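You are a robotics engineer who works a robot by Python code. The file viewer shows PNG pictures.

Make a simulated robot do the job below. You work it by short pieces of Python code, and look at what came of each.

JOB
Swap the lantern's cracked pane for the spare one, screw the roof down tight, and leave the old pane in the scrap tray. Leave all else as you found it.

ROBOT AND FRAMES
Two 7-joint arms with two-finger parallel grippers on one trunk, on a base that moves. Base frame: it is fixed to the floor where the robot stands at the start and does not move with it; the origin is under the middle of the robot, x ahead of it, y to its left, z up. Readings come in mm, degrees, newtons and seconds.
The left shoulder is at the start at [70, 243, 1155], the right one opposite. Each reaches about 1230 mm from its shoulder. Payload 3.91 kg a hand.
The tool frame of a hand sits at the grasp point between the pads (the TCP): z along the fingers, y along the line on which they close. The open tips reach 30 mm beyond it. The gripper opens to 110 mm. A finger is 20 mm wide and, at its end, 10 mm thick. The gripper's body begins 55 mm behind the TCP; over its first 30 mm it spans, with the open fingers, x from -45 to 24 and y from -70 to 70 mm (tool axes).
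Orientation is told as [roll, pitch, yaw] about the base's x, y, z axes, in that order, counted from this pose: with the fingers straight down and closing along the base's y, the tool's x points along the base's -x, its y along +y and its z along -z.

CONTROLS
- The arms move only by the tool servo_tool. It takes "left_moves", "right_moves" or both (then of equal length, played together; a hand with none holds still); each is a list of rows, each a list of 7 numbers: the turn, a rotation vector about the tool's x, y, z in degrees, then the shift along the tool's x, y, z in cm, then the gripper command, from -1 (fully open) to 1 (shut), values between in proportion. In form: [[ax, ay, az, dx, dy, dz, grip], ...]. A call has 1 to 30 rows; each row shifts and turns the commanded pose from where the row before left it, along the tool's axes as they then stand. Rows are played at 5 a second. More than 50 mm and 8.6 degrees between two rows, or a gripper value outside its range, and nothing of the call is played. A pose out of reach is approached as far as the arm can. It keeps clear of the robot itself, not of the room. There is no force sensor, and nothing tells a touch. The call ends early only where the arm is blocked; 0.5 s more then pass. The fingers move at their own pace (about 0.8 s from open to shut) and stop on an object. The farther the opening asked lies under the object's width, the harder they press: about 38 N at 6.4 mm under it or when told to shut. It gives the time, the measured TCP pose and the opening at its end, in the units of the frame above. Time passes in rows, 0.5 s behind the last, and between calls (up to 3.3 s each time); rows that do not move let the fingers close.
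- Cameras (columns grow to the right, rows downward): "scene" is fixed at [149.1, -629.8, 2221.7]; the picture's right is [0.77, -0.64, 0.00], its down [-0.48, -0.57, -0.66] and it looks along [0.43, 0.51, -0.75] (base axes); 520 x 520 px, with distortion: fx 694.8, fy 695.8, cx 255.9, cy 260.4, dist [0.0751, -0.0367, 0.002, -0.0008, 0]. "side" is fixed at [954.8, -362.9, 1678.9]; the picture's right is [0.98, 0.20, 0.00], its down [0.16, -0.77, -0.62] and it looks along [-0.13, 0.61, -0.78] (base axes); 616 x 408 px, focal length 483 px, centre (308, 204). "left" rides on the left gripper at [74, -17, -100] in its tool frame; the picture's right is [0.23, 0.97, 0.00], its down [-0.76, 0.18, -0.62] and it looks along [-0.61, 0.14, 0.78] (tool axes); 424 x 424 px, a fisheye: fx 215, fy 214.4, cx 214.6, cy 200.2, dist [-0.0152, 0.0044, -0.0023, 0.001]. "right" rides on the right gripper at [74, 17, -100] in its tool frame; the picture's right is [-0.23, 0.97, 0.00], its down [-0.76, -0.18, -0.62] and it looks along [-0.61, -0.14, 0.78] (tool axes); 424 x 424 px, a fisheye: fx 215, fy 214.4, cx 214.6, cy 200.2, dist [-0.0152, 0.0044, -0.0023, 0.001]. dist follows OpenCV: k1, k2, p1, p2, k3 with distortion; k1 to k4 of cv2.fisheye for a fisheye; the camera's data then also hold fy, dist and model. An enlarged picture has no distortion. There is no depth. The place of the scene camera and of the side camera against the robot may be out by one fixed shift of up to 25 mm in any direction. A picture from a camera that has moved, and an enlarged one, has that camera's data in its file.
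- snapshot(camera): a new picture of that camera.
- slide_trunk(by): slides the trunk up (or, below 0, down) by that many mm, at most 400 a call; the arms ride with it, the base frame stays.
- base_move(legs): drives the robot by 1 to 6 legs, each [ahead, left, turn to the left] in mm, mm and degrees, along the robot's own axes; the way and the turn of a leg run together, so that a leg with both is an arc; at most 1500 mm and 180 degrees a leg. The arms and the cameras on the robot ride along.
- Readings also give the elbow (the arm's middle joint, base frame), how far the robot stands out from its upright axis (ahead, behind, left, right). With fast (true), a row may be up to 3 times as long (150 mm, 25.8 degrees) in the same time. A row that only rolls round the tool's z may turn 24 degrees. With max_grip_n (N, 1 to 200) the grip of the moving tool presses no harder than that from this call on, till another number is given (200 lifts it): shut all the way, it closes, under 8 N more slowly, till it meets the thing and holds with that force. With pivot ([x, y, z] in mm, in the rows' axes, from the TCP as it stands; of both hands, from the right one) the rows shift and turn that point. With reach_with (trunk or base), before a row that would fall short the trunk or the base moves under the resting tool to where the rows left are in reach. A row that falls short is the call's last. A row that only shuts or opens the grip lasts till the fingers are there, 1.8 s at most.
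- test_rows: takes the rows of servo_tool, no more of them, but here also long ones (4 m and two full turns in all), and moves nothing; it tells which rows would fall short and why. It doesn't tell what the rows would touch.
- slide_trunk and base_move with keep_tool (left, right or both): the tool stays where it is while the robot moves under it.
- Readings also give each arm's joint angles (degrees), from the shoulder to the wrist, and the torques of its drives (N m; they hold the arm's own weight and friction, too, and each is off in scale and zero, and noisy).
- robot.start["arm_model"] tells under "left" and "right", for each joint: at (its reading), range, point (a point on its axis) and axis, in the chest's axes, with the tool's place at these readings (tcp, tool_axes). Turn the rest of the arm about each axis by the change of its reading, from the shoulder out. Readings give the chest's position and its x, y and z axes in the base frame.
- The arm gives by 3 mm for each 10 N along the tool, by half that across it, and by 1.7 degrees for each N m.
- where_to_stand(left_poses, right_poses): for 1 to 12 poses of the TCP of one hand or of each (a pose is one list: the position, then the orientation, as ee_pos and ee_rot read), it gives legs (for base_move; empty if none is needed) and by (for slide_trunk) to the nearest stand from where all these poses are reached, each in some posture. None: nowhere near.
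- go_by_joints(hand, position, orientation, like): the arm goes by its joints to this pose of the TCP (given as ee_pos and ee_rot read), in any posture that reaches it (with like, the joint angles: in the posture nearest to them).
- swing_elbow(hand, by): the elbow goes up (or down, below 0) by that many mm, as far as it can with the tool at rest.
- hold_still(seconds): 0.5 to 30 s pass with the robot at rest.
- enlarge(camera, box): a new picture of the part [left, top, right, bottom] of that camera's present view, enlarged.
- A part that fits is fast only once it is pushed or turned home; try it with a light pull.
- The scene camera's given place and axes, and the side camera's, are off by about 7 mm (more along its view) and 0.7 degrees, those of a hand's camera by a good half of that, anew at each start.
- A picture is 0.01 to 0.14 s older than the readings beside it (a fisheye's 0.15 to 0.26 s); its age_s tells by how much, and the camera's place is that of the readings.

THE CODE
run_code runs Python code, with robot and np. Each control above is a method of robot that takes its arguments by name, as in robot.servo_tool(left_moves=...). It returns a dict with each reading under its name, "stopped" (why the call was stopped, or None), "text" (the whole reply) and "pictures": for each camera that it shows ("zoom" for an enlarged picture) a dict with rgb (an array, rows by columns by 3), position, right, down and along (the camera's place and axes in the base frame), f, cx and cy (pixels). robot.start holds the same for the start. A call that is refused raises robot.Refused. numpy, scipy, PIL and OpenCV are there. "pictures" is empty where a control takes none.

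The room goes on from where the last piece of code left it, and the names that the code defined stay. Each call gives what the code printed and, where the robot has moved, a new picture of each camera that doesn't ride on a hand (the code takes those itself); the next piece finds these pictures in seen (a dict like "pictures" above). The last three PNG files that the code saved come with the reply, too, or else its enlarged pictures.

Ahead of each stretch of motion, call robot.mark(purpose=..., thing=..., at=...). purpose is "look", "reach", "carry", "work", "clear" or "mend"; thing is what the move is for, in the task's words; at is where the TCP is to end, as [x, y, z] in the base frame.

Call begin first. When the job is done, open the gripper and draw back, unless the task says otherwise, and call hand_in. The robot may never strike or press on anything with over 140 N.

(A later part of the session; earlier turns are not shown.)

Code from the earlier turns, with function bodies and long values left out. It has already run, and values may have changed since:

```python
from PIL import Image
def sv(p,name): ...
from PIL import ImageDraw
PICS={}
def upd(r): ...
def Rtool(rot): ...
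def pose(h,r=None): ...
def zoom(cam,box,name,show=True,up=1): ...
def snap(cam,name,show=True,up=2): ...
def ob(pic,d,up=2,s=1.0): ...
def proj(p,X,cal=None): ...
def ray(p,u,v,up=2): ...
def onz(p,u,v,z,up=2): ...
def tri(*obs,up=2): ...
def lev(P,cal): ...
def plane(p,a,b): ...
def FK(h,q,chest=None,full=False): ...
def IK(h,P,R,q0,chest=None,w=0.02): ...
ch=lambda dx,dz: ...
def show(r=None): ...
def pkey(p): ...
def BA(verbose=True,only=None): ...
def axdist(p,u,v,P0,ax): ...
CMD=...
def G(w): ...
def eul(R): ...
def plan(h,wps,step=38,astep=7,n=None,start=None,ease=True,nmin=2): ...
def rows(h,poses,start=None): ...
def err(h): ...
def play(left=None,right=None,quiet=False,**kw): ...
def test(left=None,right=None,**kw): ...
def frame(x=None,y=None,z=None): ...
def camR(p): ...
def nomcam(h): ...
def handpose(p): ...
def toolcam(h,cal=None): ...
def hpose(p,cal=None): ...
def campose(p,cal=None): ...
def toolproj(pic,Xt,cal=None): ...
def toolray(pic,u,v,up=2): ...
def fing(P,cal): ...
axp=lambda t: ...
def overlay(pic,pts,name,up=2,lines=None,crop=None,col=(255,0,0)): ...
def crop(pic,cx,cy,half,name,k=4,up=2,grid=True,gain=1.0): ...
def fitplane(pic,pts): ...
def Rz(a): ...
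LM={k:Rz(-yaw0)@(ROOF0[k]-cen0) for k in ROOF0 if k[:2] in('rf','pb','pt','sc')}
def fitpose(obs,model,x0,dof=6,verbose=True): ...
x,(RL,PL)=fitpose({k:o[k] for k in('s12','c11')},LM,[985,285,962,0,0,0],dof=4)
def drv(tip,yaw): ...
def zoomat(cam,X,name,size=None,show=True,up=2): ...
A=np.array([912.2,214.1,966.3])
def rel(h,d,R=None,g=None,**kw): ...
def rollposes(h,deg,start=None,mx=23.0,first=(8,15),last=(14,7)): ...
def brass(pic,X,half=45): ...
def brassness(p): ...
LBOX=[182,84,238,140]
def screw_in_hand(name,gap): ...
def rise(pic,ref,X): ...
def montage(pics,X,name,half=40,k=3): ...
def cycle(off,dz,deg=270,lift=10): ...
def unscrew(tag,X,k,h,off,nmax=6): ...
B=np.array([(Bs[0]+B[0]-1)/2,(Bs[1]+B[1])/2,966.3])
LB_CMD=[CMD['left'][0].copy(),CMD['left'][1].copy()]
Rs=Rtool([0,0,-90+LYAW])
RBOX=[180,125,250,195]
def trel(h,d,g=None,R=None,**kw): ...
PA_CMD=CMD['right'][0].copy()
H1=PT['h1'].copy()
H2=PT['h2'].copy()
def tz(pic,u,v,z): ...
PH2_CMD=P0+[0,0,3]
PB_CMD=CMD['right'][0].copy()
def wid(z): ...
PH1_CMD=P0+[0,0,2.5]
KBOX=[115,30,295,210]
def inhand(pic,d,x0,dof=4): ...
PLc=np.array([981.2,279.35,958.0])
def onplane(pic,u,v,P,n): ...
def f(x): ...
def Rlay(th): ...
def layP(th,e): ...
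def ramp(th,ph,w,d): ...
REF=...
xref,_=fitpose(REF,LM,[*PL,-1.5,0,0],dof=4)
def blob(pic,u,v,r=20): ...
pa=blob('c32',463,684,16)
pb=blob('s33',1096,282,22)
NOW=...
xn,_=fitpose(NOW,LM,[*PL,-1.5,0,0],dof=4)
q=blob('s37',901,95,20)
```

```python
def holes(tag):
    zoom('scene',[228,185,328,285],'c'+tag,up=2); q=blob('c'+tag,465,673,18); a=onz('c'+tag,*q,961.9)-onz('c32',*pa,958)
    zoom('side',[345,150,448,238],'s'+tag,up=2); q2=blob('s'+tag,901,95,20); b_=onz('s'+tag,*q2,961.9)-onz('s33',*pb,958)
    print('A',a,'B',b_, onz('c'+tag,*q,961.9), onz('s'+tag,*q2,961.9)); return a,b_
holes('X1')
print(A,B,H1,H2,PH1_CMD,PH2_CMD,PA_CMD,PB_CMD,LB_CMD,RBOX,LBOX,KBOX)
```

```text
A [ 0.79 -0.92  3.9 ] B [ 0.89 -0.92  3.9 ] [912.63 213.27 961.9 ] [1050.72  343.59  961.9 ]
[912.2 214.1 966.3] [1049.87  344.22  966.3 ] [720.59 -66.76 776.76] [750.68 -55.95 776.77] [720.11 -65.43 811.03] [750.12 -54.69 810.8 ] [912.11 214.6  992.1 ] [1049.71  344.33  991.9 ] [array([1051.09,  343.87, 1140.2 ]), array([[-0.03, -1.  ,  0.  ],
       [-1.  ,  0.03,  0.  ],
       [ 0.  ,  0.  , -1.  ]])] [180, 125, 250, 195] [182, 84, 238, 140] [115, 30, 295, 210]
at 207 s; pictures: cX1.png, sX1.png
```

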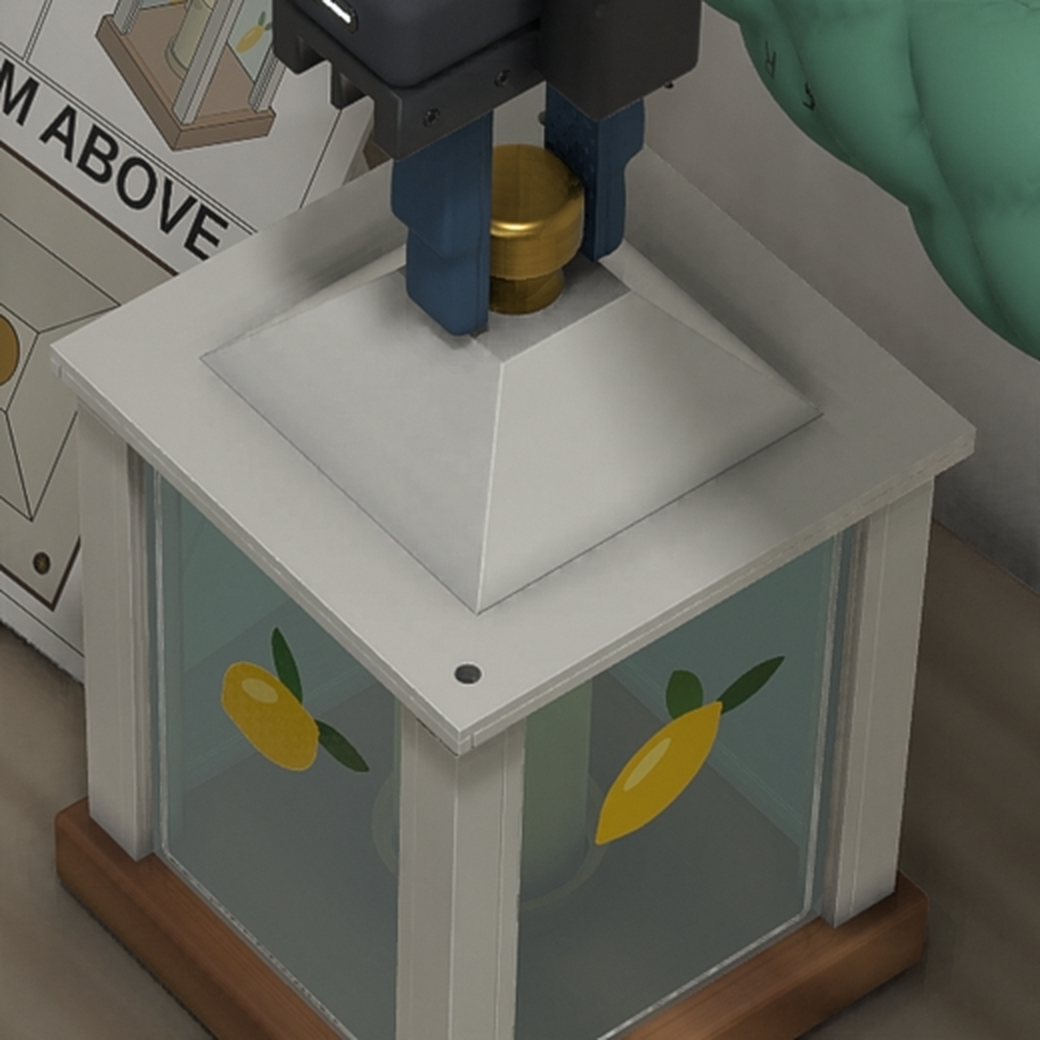

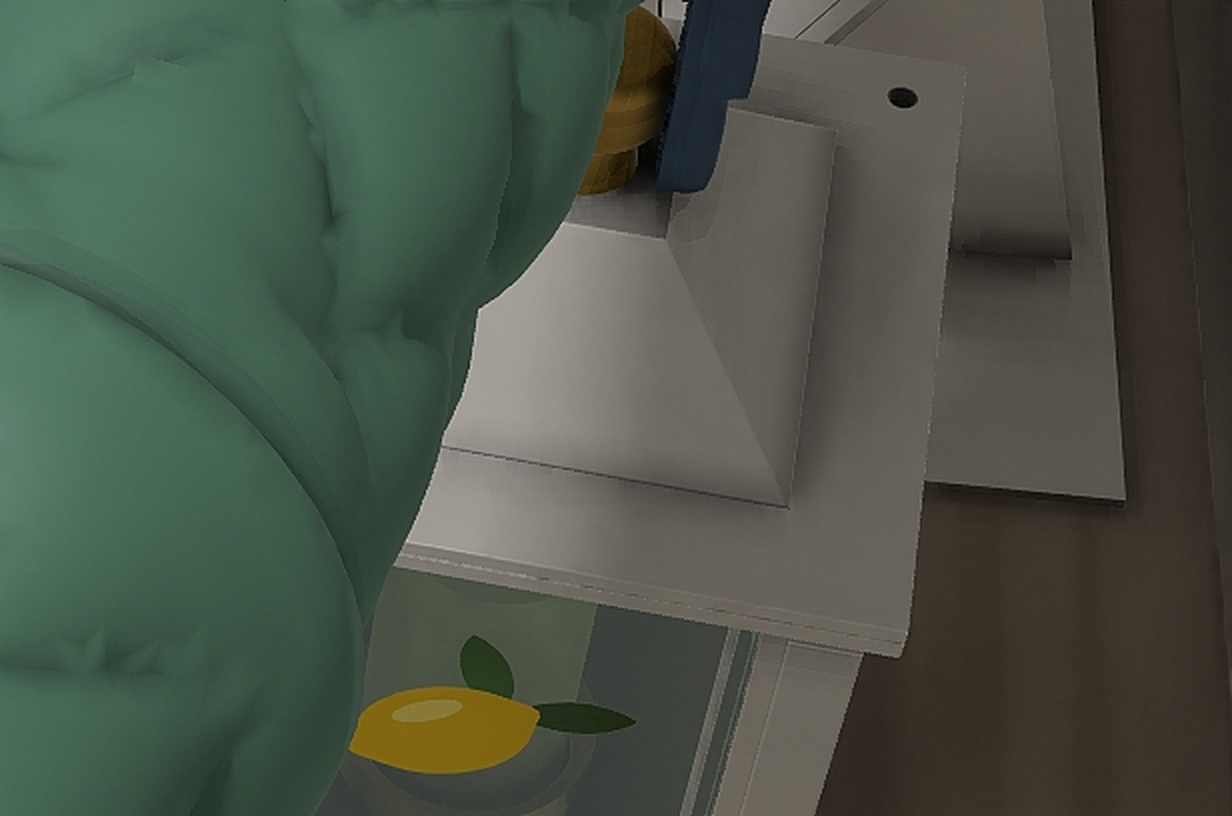

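```python
robot.mark(purpose="carry",thing="roof",at=[981,279,1031])
r=play(right=rel('right',[-0.7,0.3,2.8],n=2))
holes('X2')
```

```text
t 207.5 right [ 980.3  279.  1033.1] [  0.1   0.  -91.4] w 30.9 err [-3.06 -2.77  1.6 ] [-0.   -0.1   0.06] 
   q [ 92.   -0.2 -96.3  77.6 -87.3  83.9 -11. ] tq [50.98  0.59 21.86 -2.44 -0.35 -0.18  0.09] elb [ 822.9 -203.6 1279.7]
A [0.85 1.93 3.9 ] B [0.32 2.24 3.9 ] [912.7  216.12 961.9 ] [1050.15  346.76  961.9 ]
at 208 s; pictures: scene, side, cX2.png, sX2.png
```

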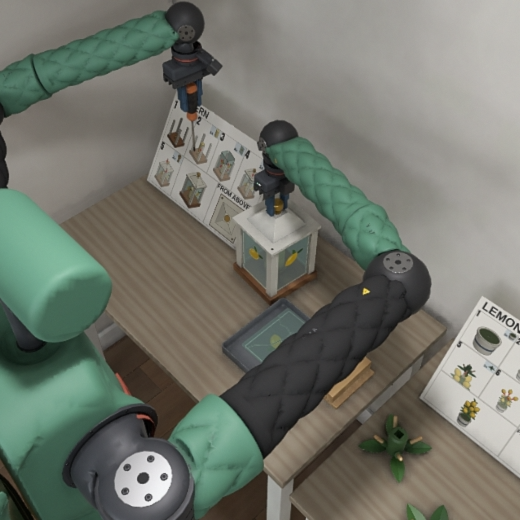

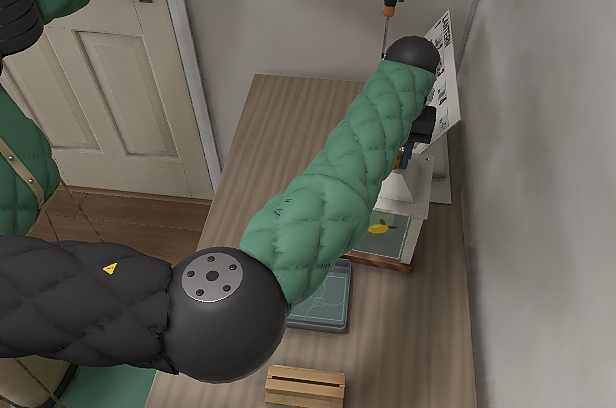

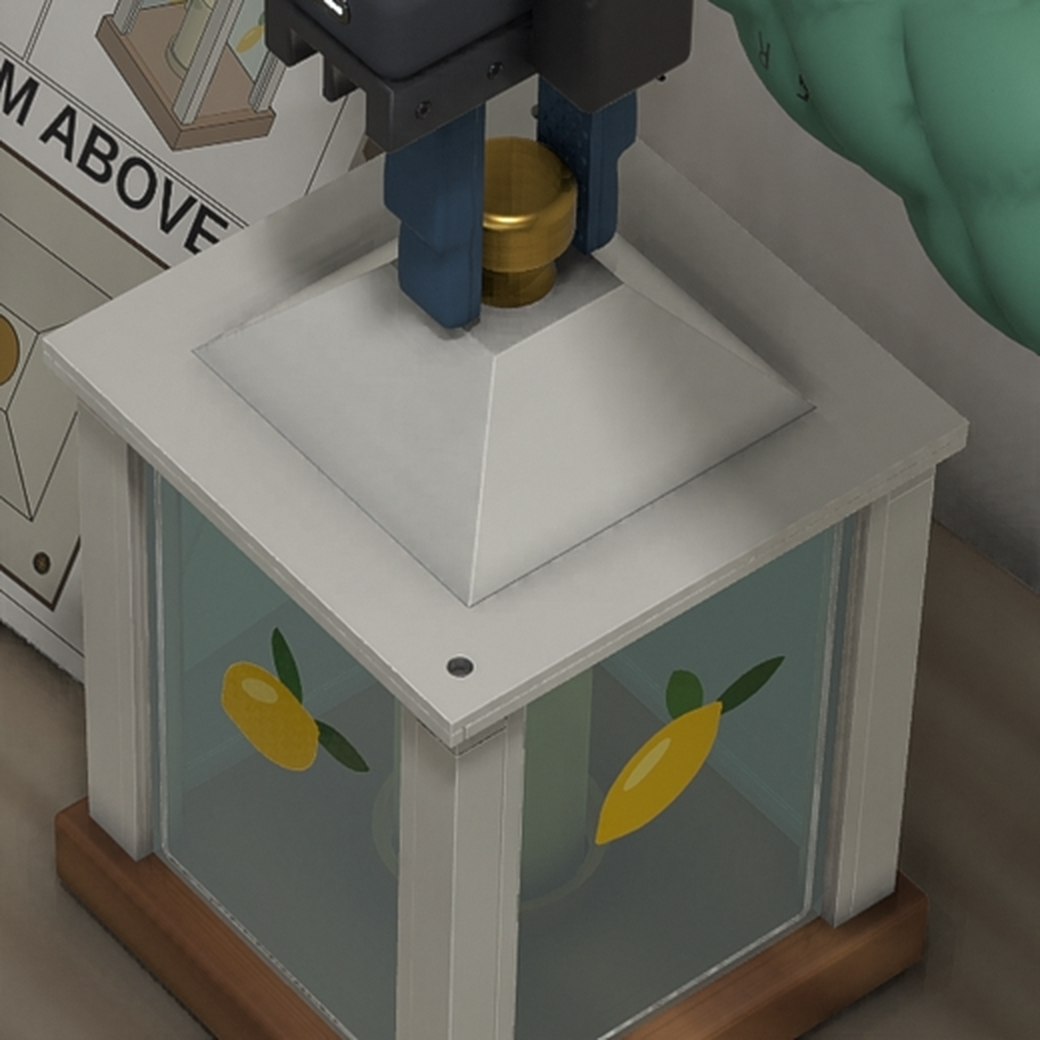

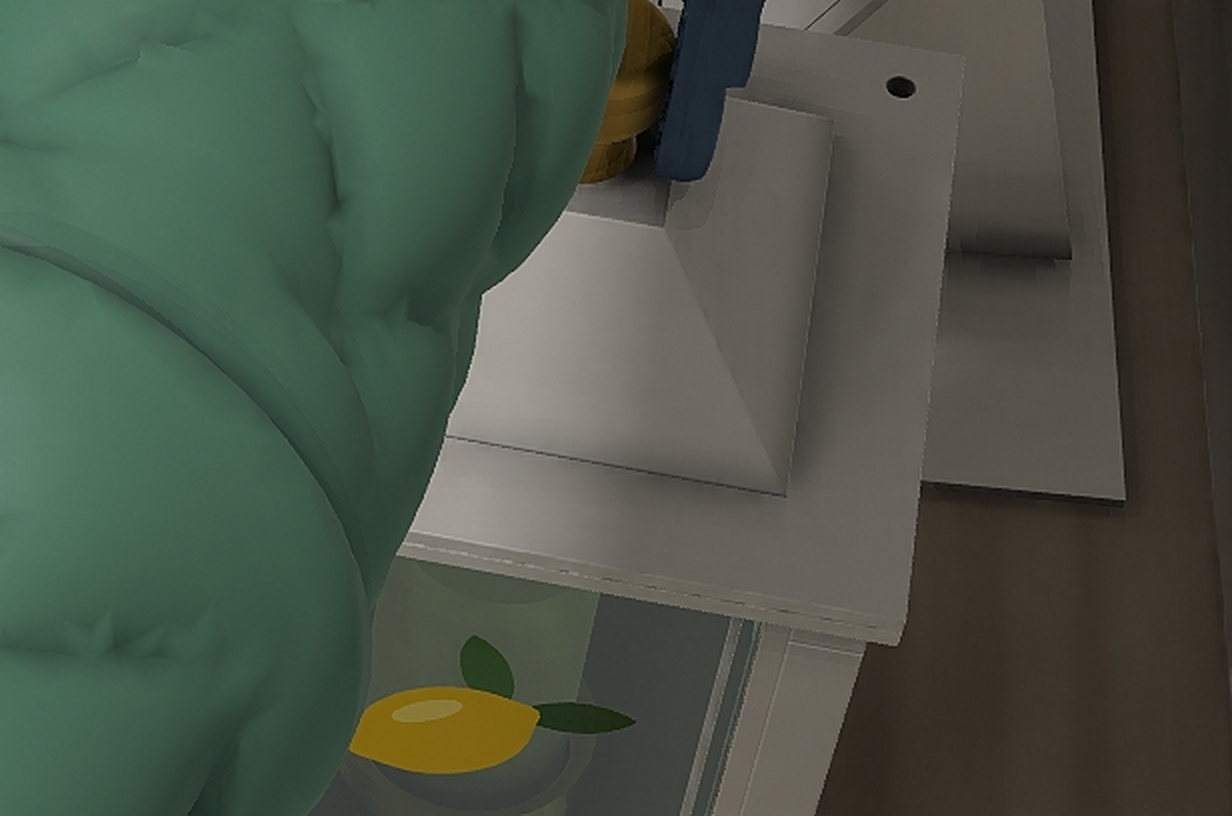

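```python
P=CMD['right'][0].copy(); R=CMD['right'][1]
r=play(right=[(P+[0,-0.9,0],R,1.0),(P+[0,-0.9,-1.2],R,1.0),(P+[0,-0.9,-2.8],R,1.0)])
holes('X3')
```

```text
t 208.3 right [ 981.3  280.  1030.4] [  0.1   0.  -91.5] w 30.9 err [-2.06 -0.87  1.7 ] [-0.   -0.1  -0.04] 
   q [ 91.9  -0.1 -96.4  77.7 -87.4  83.8 -11. ] tq [47.63 -0.18 21.13 -3.05 -0.33 -0.39  0.25] elb [ 824.6 -205.3 1280.6]
A [ 0.   -0.11  3.9 ] B [ 0.1  -0.19  3.9 ] [911.85 214.08 961.9 ] [1049.93  344.32  961.9 ]
at 208 s; pictures: scene, side, cX3.png, sX3.png
```

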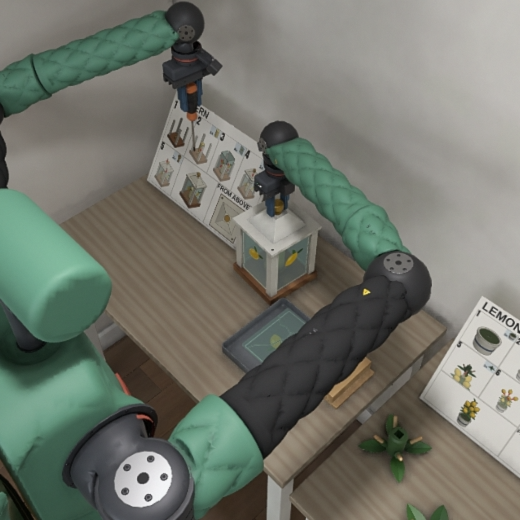

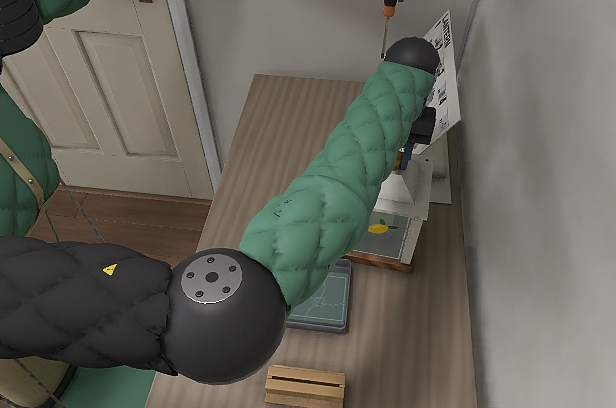

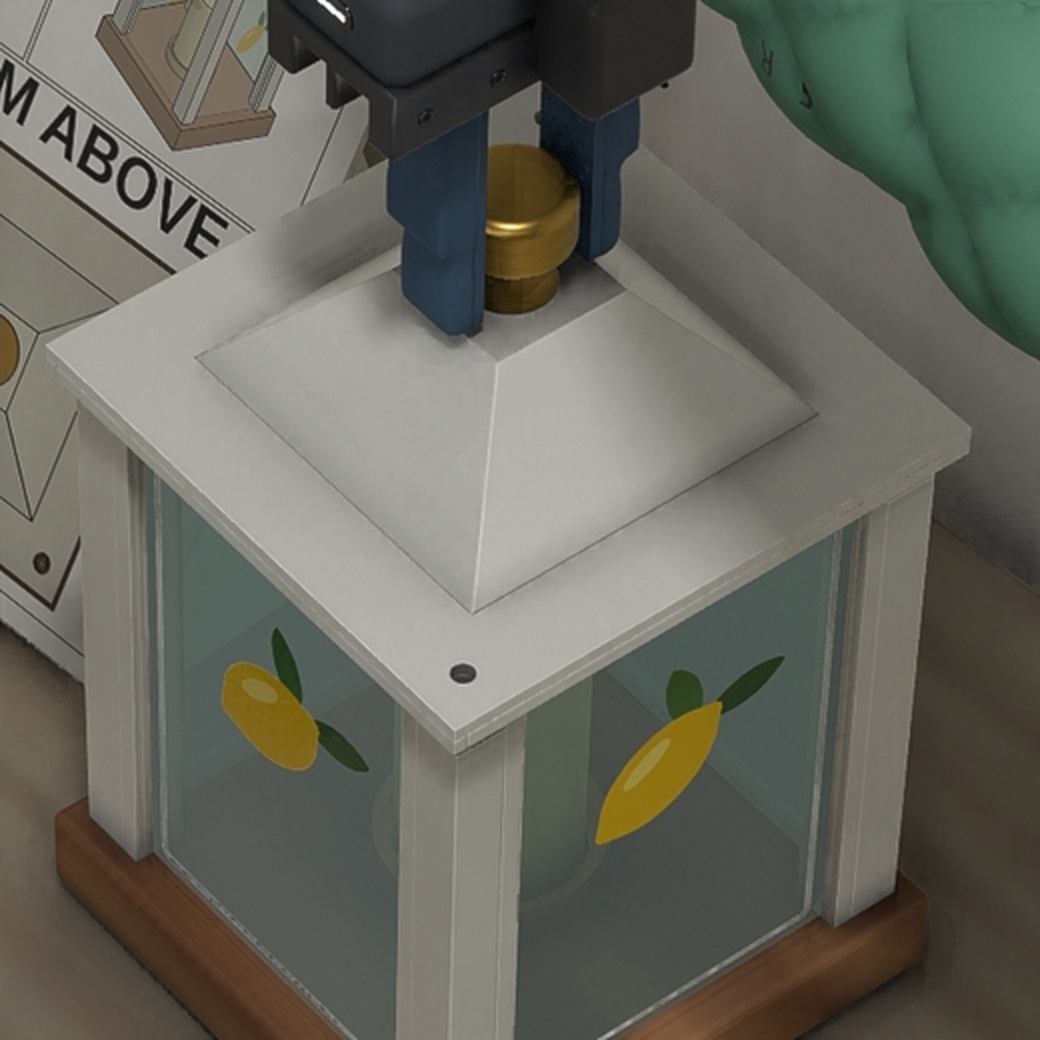

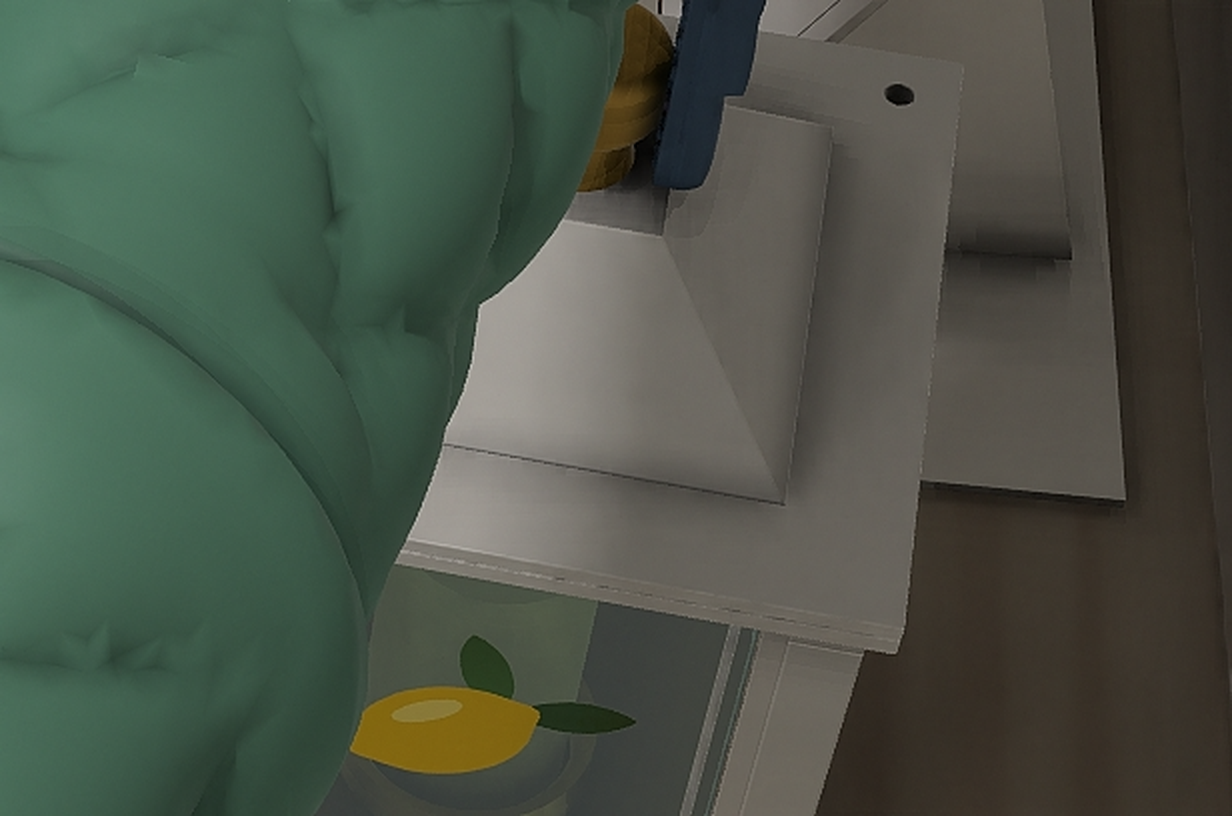

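```python
print(Rs if np.ndim(Rs)==0 else eul(Rs))
RS=Rs if np.ndim(Rs)==2 else Rtool([0,0,Rs])
OFFR=np.array([2.3,2.0,-1.7])
robot.mark(purpose="clear",thing="roof",at=[975,270,1078])
P=CMD['right'][0].copy(); R=CMD['right'][1]
r=play(right=[(P,R,G(50))],quiet=True)
T=np.r_[H2[:2],828]+OFFR
robot.mark(purpose="reach",thing="roof screw",at=[float(H2[0]),float(H2[1]),812])
p=plan('right',[(P+[0,0,36],R,G(50)),(P+[-45,-55,52],RS,G(42)),((810,30,1000),RS,G(26)),(T+[0,0,50],RS,G(23)),(T,RS,G(23))],step=42)
p+= [p[-1]]
print(len(p))
r=play(right=p,max_grip_n=20)
holes('X4')
zoom('right',[150,100,280,230],'rH2a',up=2)
```

```text
[  0.     0.   -91.46]
17
t 213.4 right [750.4 -55.8 827.6] [ -0.2  -0.1 -91.3] w 22.9 err [-2.58 -1.85  1.3 ] [-0.1   0.2   0.16] 
   q [  81.9   36.  -111.4  124.9 -111.6   72.9    4.8] tq [37.44  0.58 18.63  3.84 -0.59 -0.35  0.06] elb [ 736.8 -530.3 1182.8]
A [ 0.01 -0.1   3.9 ] B [ 0.11 -0.24  3.9 ] [911.86 214.09 961.9 ] [1049.93  344.27  961.9 ]
at 213 s; pictures: scene, side, cX4.png, sX4.png, rH2a.png
```

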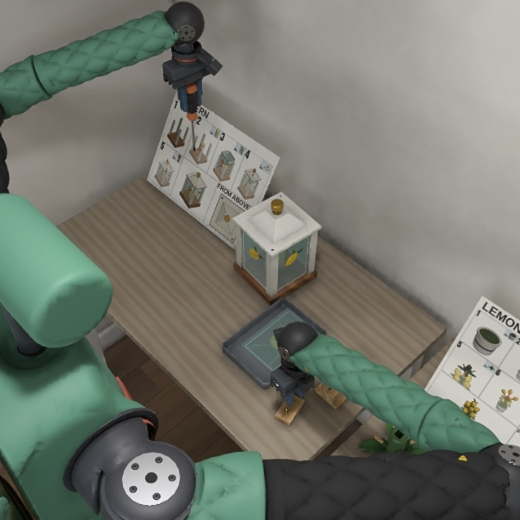

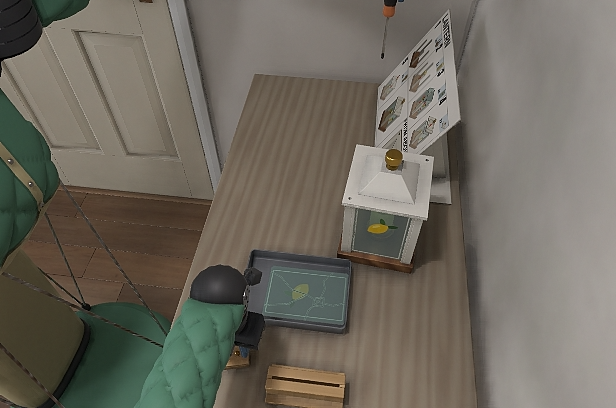

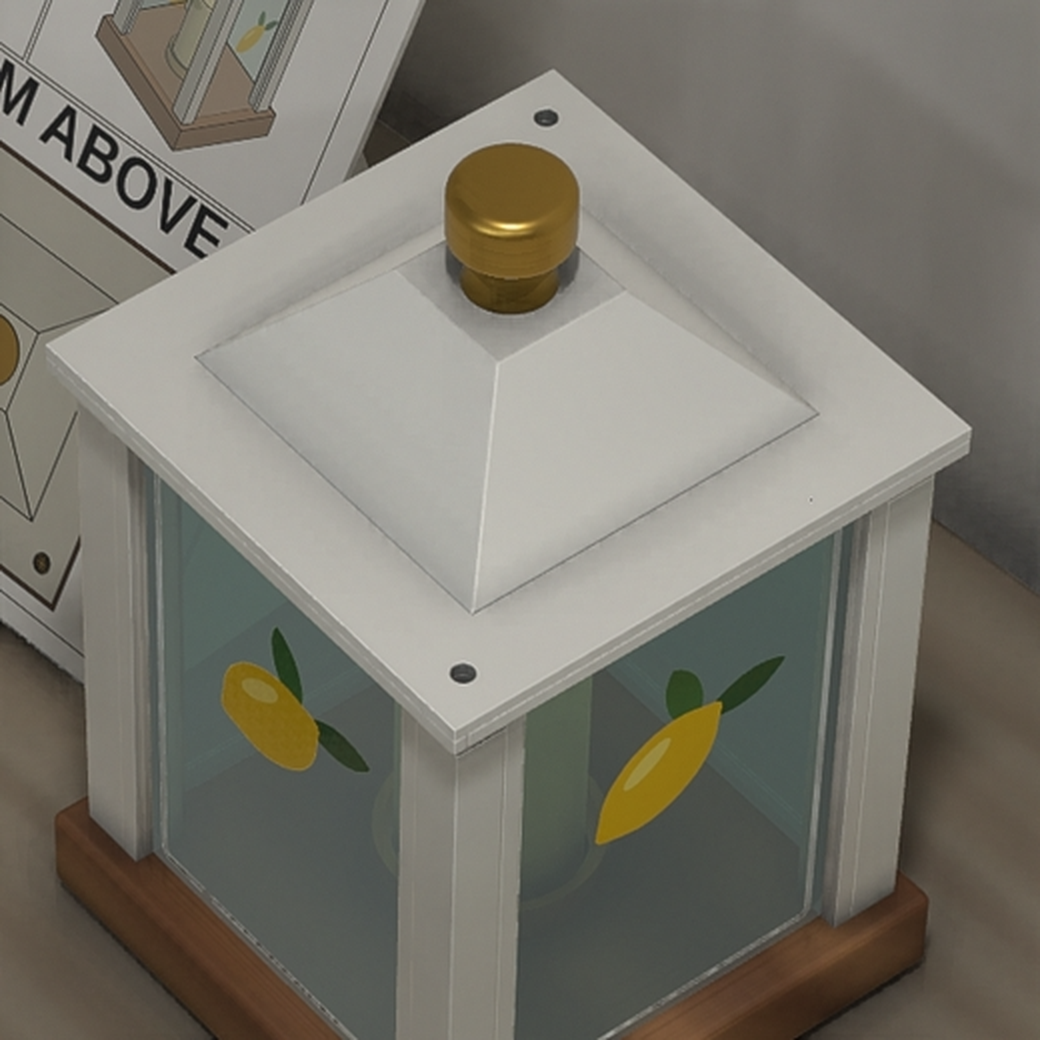

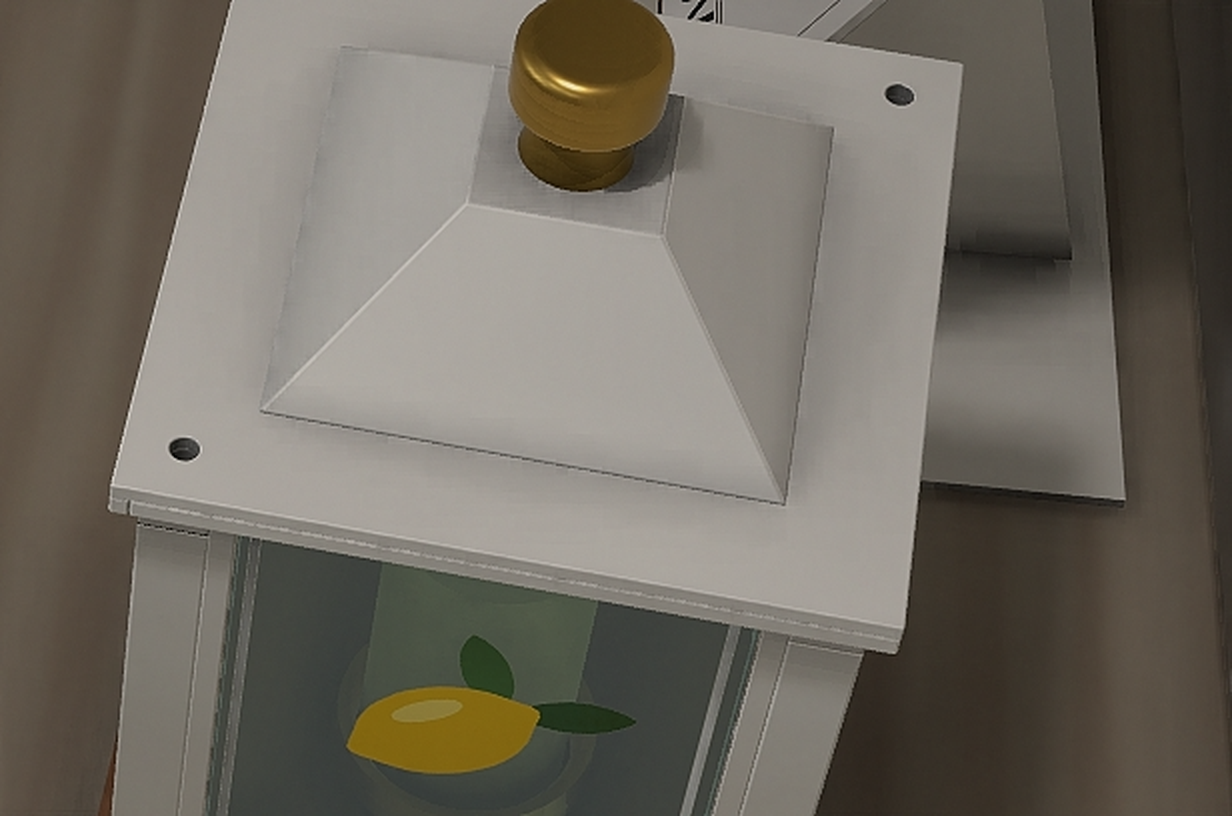

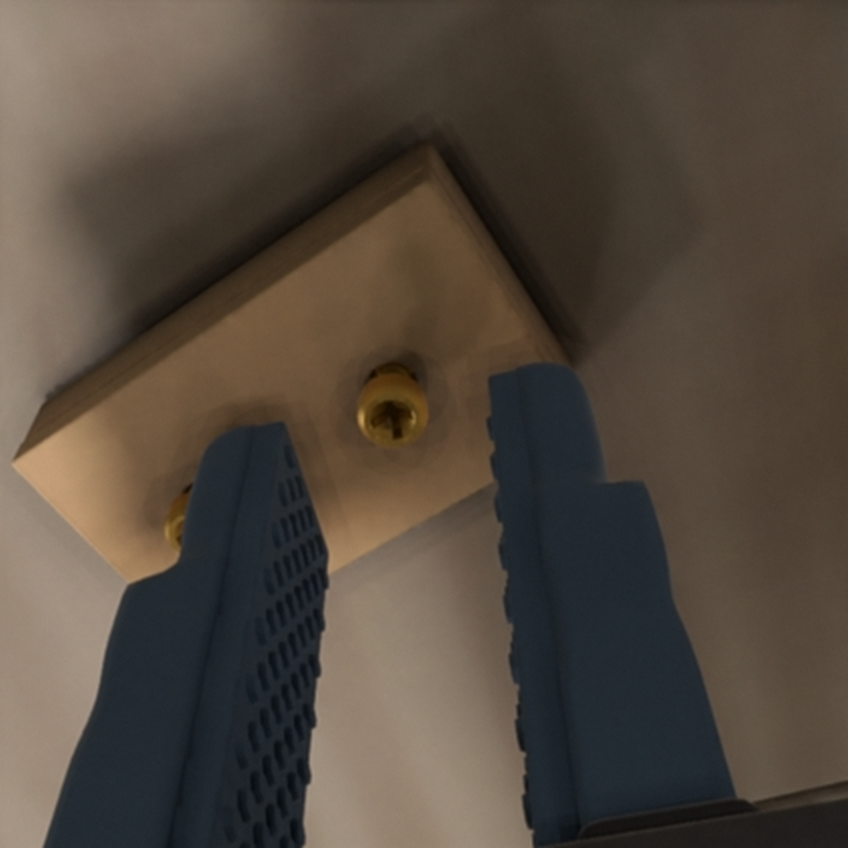

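```python
zoom('right',RBOX,'rH2b',up=2)
Pr,Rr=hpose('rH2a'); print(Pr)
for z in (785.5,):
    X=onz('rH2a',393,416,z); print(X,Rr.T@(X-Pr))
print([k for k in PICS if k.startswith('r')])
```

```text
[750.8  -56.46 828.09]
[749.36 -55.47 785.5 ] [ 1.1  -1.36 42.59]
['r1', 'r2', 'r3', 'r4', 'r5', 'r6', 'r7', 'r8', 'r9', 'r10', 'r11', 'r12', 'r13', 'r14', 'r15', 'r16', 'r17', 'r18', 'r19', 'r20', 'r21', 'r22', 'r23', 'r24', 'r25', 'r26', 'r27', 'r28', 'r29', 'r30', 'r31', 'r32', 'r33', 'r34', 'r35', 'r36', 'r37', 'r38', 'r39', 'r40', 'r41', 'r42', 'r43', 'r44', 'r45', 'r46', 'r47', 'r48', 'r49', 'r50', 'rH2a', 'rH2b']
at 213 s; pictures: rH2b.png
```

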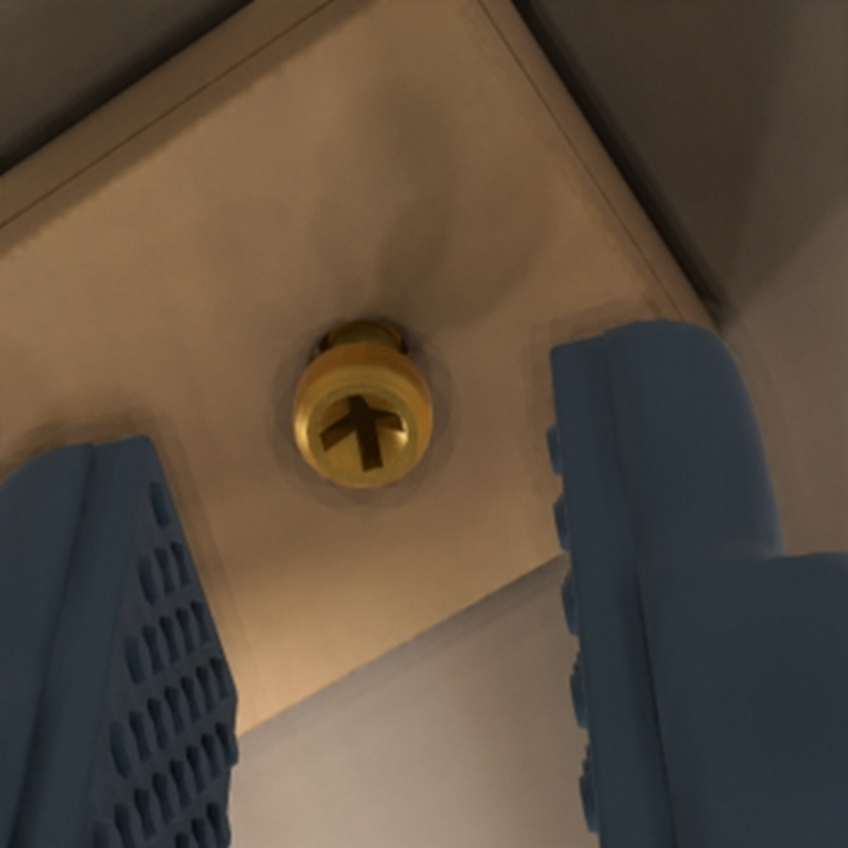

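```python
Pr,Rr=hpose('rH2b')
X=onz('rH2b',362,436,785.5); print(X,Rr.T@(X-Pr))
print(tz('rH2b',150,437,30),tz('rH2b',553,347,30))
for u,v in((322,440),(402,421),(356,397),(373,467)): print(onz('rH2b',u,v,785.5))
ims=[]
for k in ['r%d'%i for i in range(10,36)]:
    p=PICS[k]
    if p.get('box')==RBOX: print(k,p['st']['right_ee_pos'],p['st']['right_width']); ims.append((k,p))
o=Image.new('RGB',(424*4,424*((len(ims)+3)//4)))
for i,(k,p) in enumerate(ims):
    im=Image.fromarray(p['rgb']); ImageDraw.Draw(im).text((4,4),k,fill=(255,255,0)); o.paste(im,(424*(i%4),424*(i//4)))
o.save('m.png')
```

```text
[749.05 -56.17 785.5 ] [ 0.39 -1.65 42.59]
[  9.59 -12.24  30.  ] [ 9.81 12.35 30.  ]
[746.43 -55.8  785.5 ]
[751.86 -55.77 785.5 ]
[749.4  -53.36 785.5 ]
[749.16 -58.55 785.5 ]
r18 [912.9, 213.7, 1008.4] 23.7
r19 [911.9, 213.9, 993.3] 8.3
r20 [911.7, 213.4, 996.7] 8.2
r21 [748.9, -56.6, 831.6] 8.2
r22 [750.0, -56.0, 818.3] 8.2
r23 [749.1, -54.9, 812.0] 8.2
r24 [749.3, -55.4, 828.0] 22.0
r25 [1050.3, 343.8, 1007.8] 24.1
r26 [1050.6, 342.8, 992.2] 8.1
r27 [1048.6, 343.8, 995.3] 8.0
r28 [718.8, -67.3, 820.0] 8.0
r29 [718.6, -65.3, 812.0] 8.0
r30 [719.9, -65.9, 831.6] 21.6
at 213 s; pictures: m.png
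```

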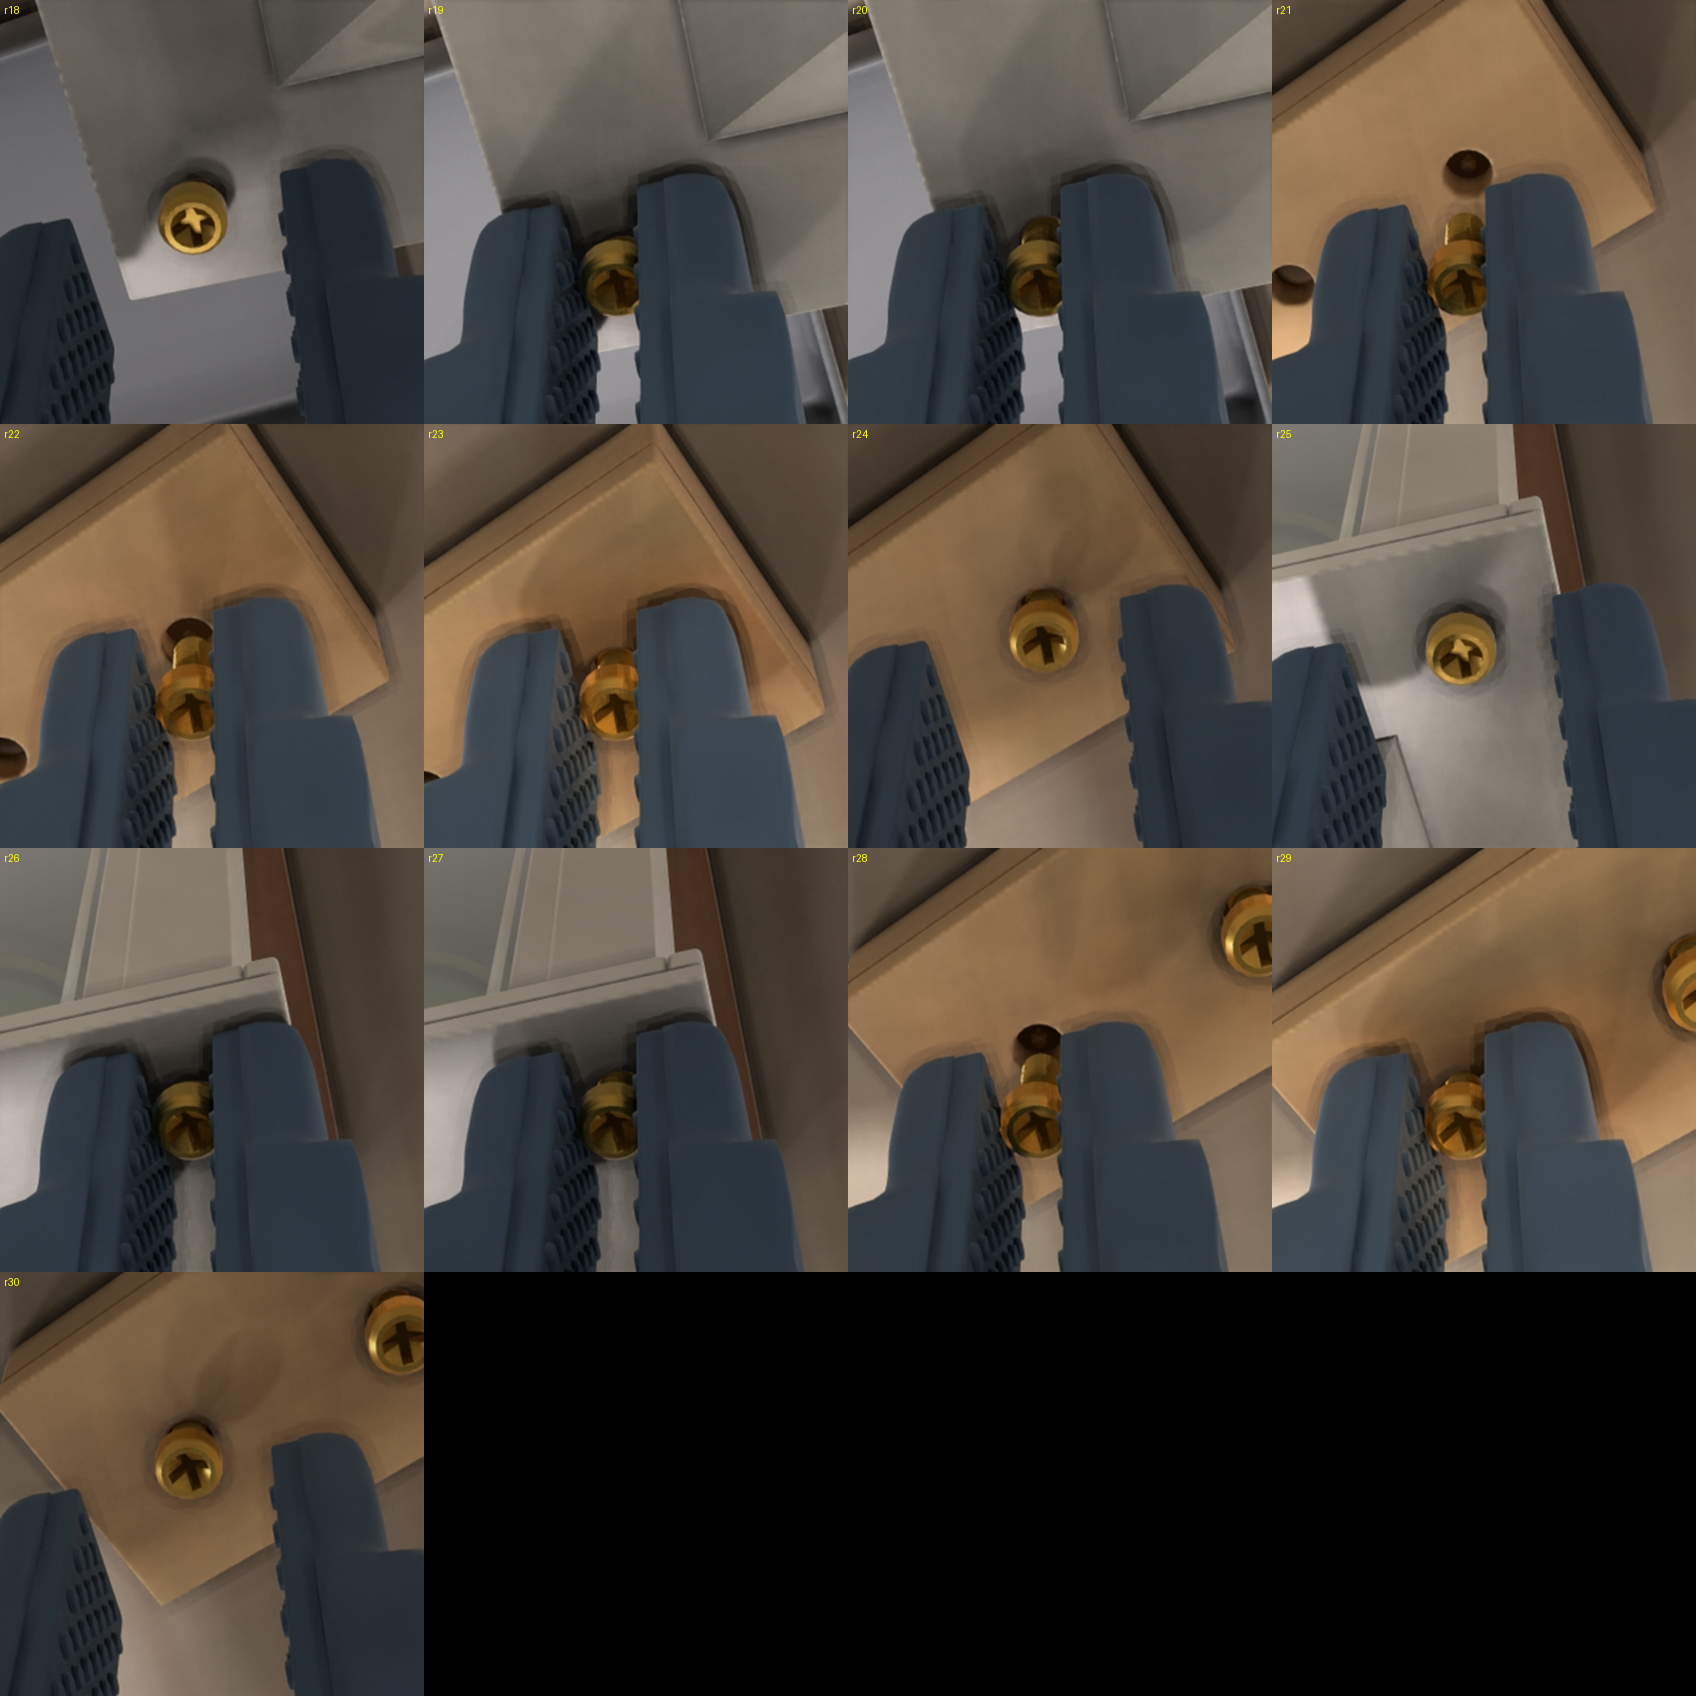

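```python
print(onz('rH2b',362,318,776.75), 'hole edge toward camera')
for z in (785,786,787,788):
    a=onz('rH2b',293,415,z-1.5); b_=onz('rH2b',433,412,z-1.5); print(z,np.linalg.norm(a-b_),onz('rH2b',362,436,z))
for k,uv in (('r24',(392,438)),):
    for z in (785.5,787.5): 
        Pr,Rr=hpose(k); X=onz(k,*uv,z); print(k,X,Rr.T@(X-Pr))
print(tz('r22',384,582,24.5), onz('r21',394,334,776.75),onz('r21',394,300,776.75))
```

```text
[750.01 -52.1  776.75] hole edge toward camera
785 9.24328672664828 [748.97 -56.42 785.  ]
786 9.1801946937173 [749.13 -55.92 786.  ]
787 9.117102660786434 [749.28 -55.41 787.  ]
788 9.054010627855456 [749.43 -54.9  788.  ]
r24 [750.56 -56.19 785.5 ] [-0.22  0.22 42.63]
r24 [750.84 -55.16 787.5 ] [ 0.8   0.48 40.63]
[-0.15 -0.16 24.5 ] [750.59 -55.12 776.75] [751.23 -52.69 776.75]
at 213 s; pictures: none, as the robot has not moved
```

```python
P=CMD['right'][0].copy(); R=CMD['right'][1]
Pg2=P+[-1.2,0.5,-17.3]
p=[(P+[-1.2,0.5,-7],R,G(21)),(P+[-1.2,0.5,-14],R,G(19)),(Pg2,R,G(18)),(Pg2,R,G(18)),(Pg2,R,1.0)]
r=play(right=p,max_grip_n=20)
zoom('right',RBOX,'rH2c',up=2)
```

```text
t 215.1 right [749.3 -52.9 809.7] [ -0.2   0.  -91.3] w 8.1 err [-2.48  0.55  0.7 ] [0.   0.2  0.16] 
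   q [  80.4   35.6 -111.9  124.  -113.1   72.2    4.9] tq [36.64  0.81 18.4   3.55 -0.33 -0.29  0.2 ] elb [ 734.6 -528.2 1171.5]
at 215 s; pictures: scene, side, rH2c.png
```

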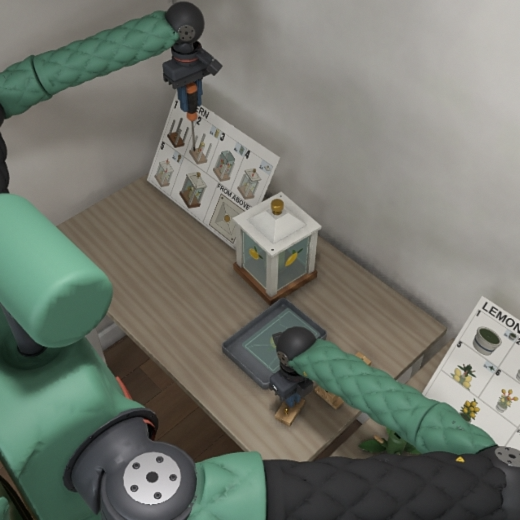

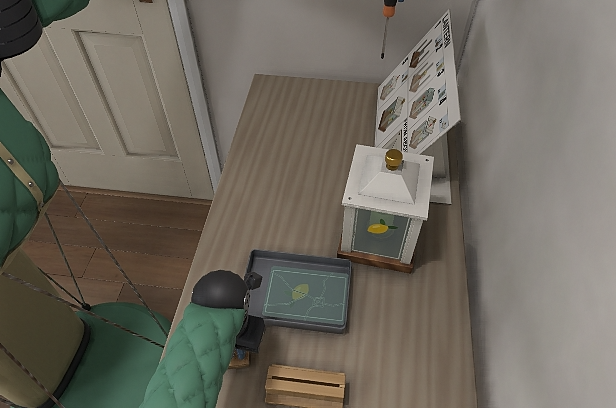

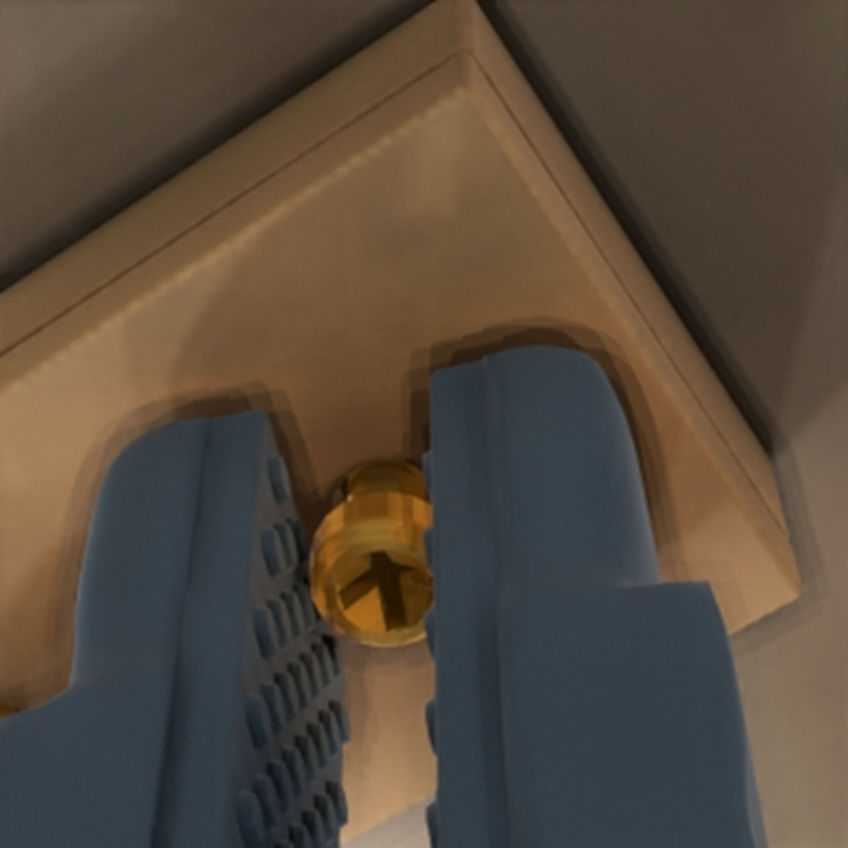

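```python
robot.mark(purpose="carry",thing="roof screw",at=[912,214,993])
P=CMD['right'][0].copy(); R=CMD['right'][1]
T=np.array([911.9,214.1+0.9,1006.0])+[2.3,1.5,-1.5]
p=[(P+[0,0,5],R,1.0),(P+[0,0,16],R,1.0)]
p+=plan('right',[(P+[4,8,60],R,1.0),((835,110,1005),R,1.0),(T+[-6,-9,22],R,1.0),(T,R,1.0)],start=p[-1],step=40)
p+=[p[-1]]
r=play(right=p)
zoom('right',RBOX,'rA1',up=2)
zoomat('side',A,'sAa',size=50);zoomat('scene',A,'cAa',size=40)
```

```text
t 218.7 right [ 912.   216.6 1005.7] [ -0.2   0.  -91.3] w 8.0 err [-2.2  0.1  1.2] [0.   0.2  0.16] 
   q [ 90.5   8.  -97.2  93.5 -90.3  82.5  -3.1] tq [47.11  0.59 21.97 -0.91 -0.53 -0.41  0.29] elb [ 822.  -280.9 1265.5]
at 219 s; pictures: scene, side, rA1.png, sAa.png, cAa.png
```

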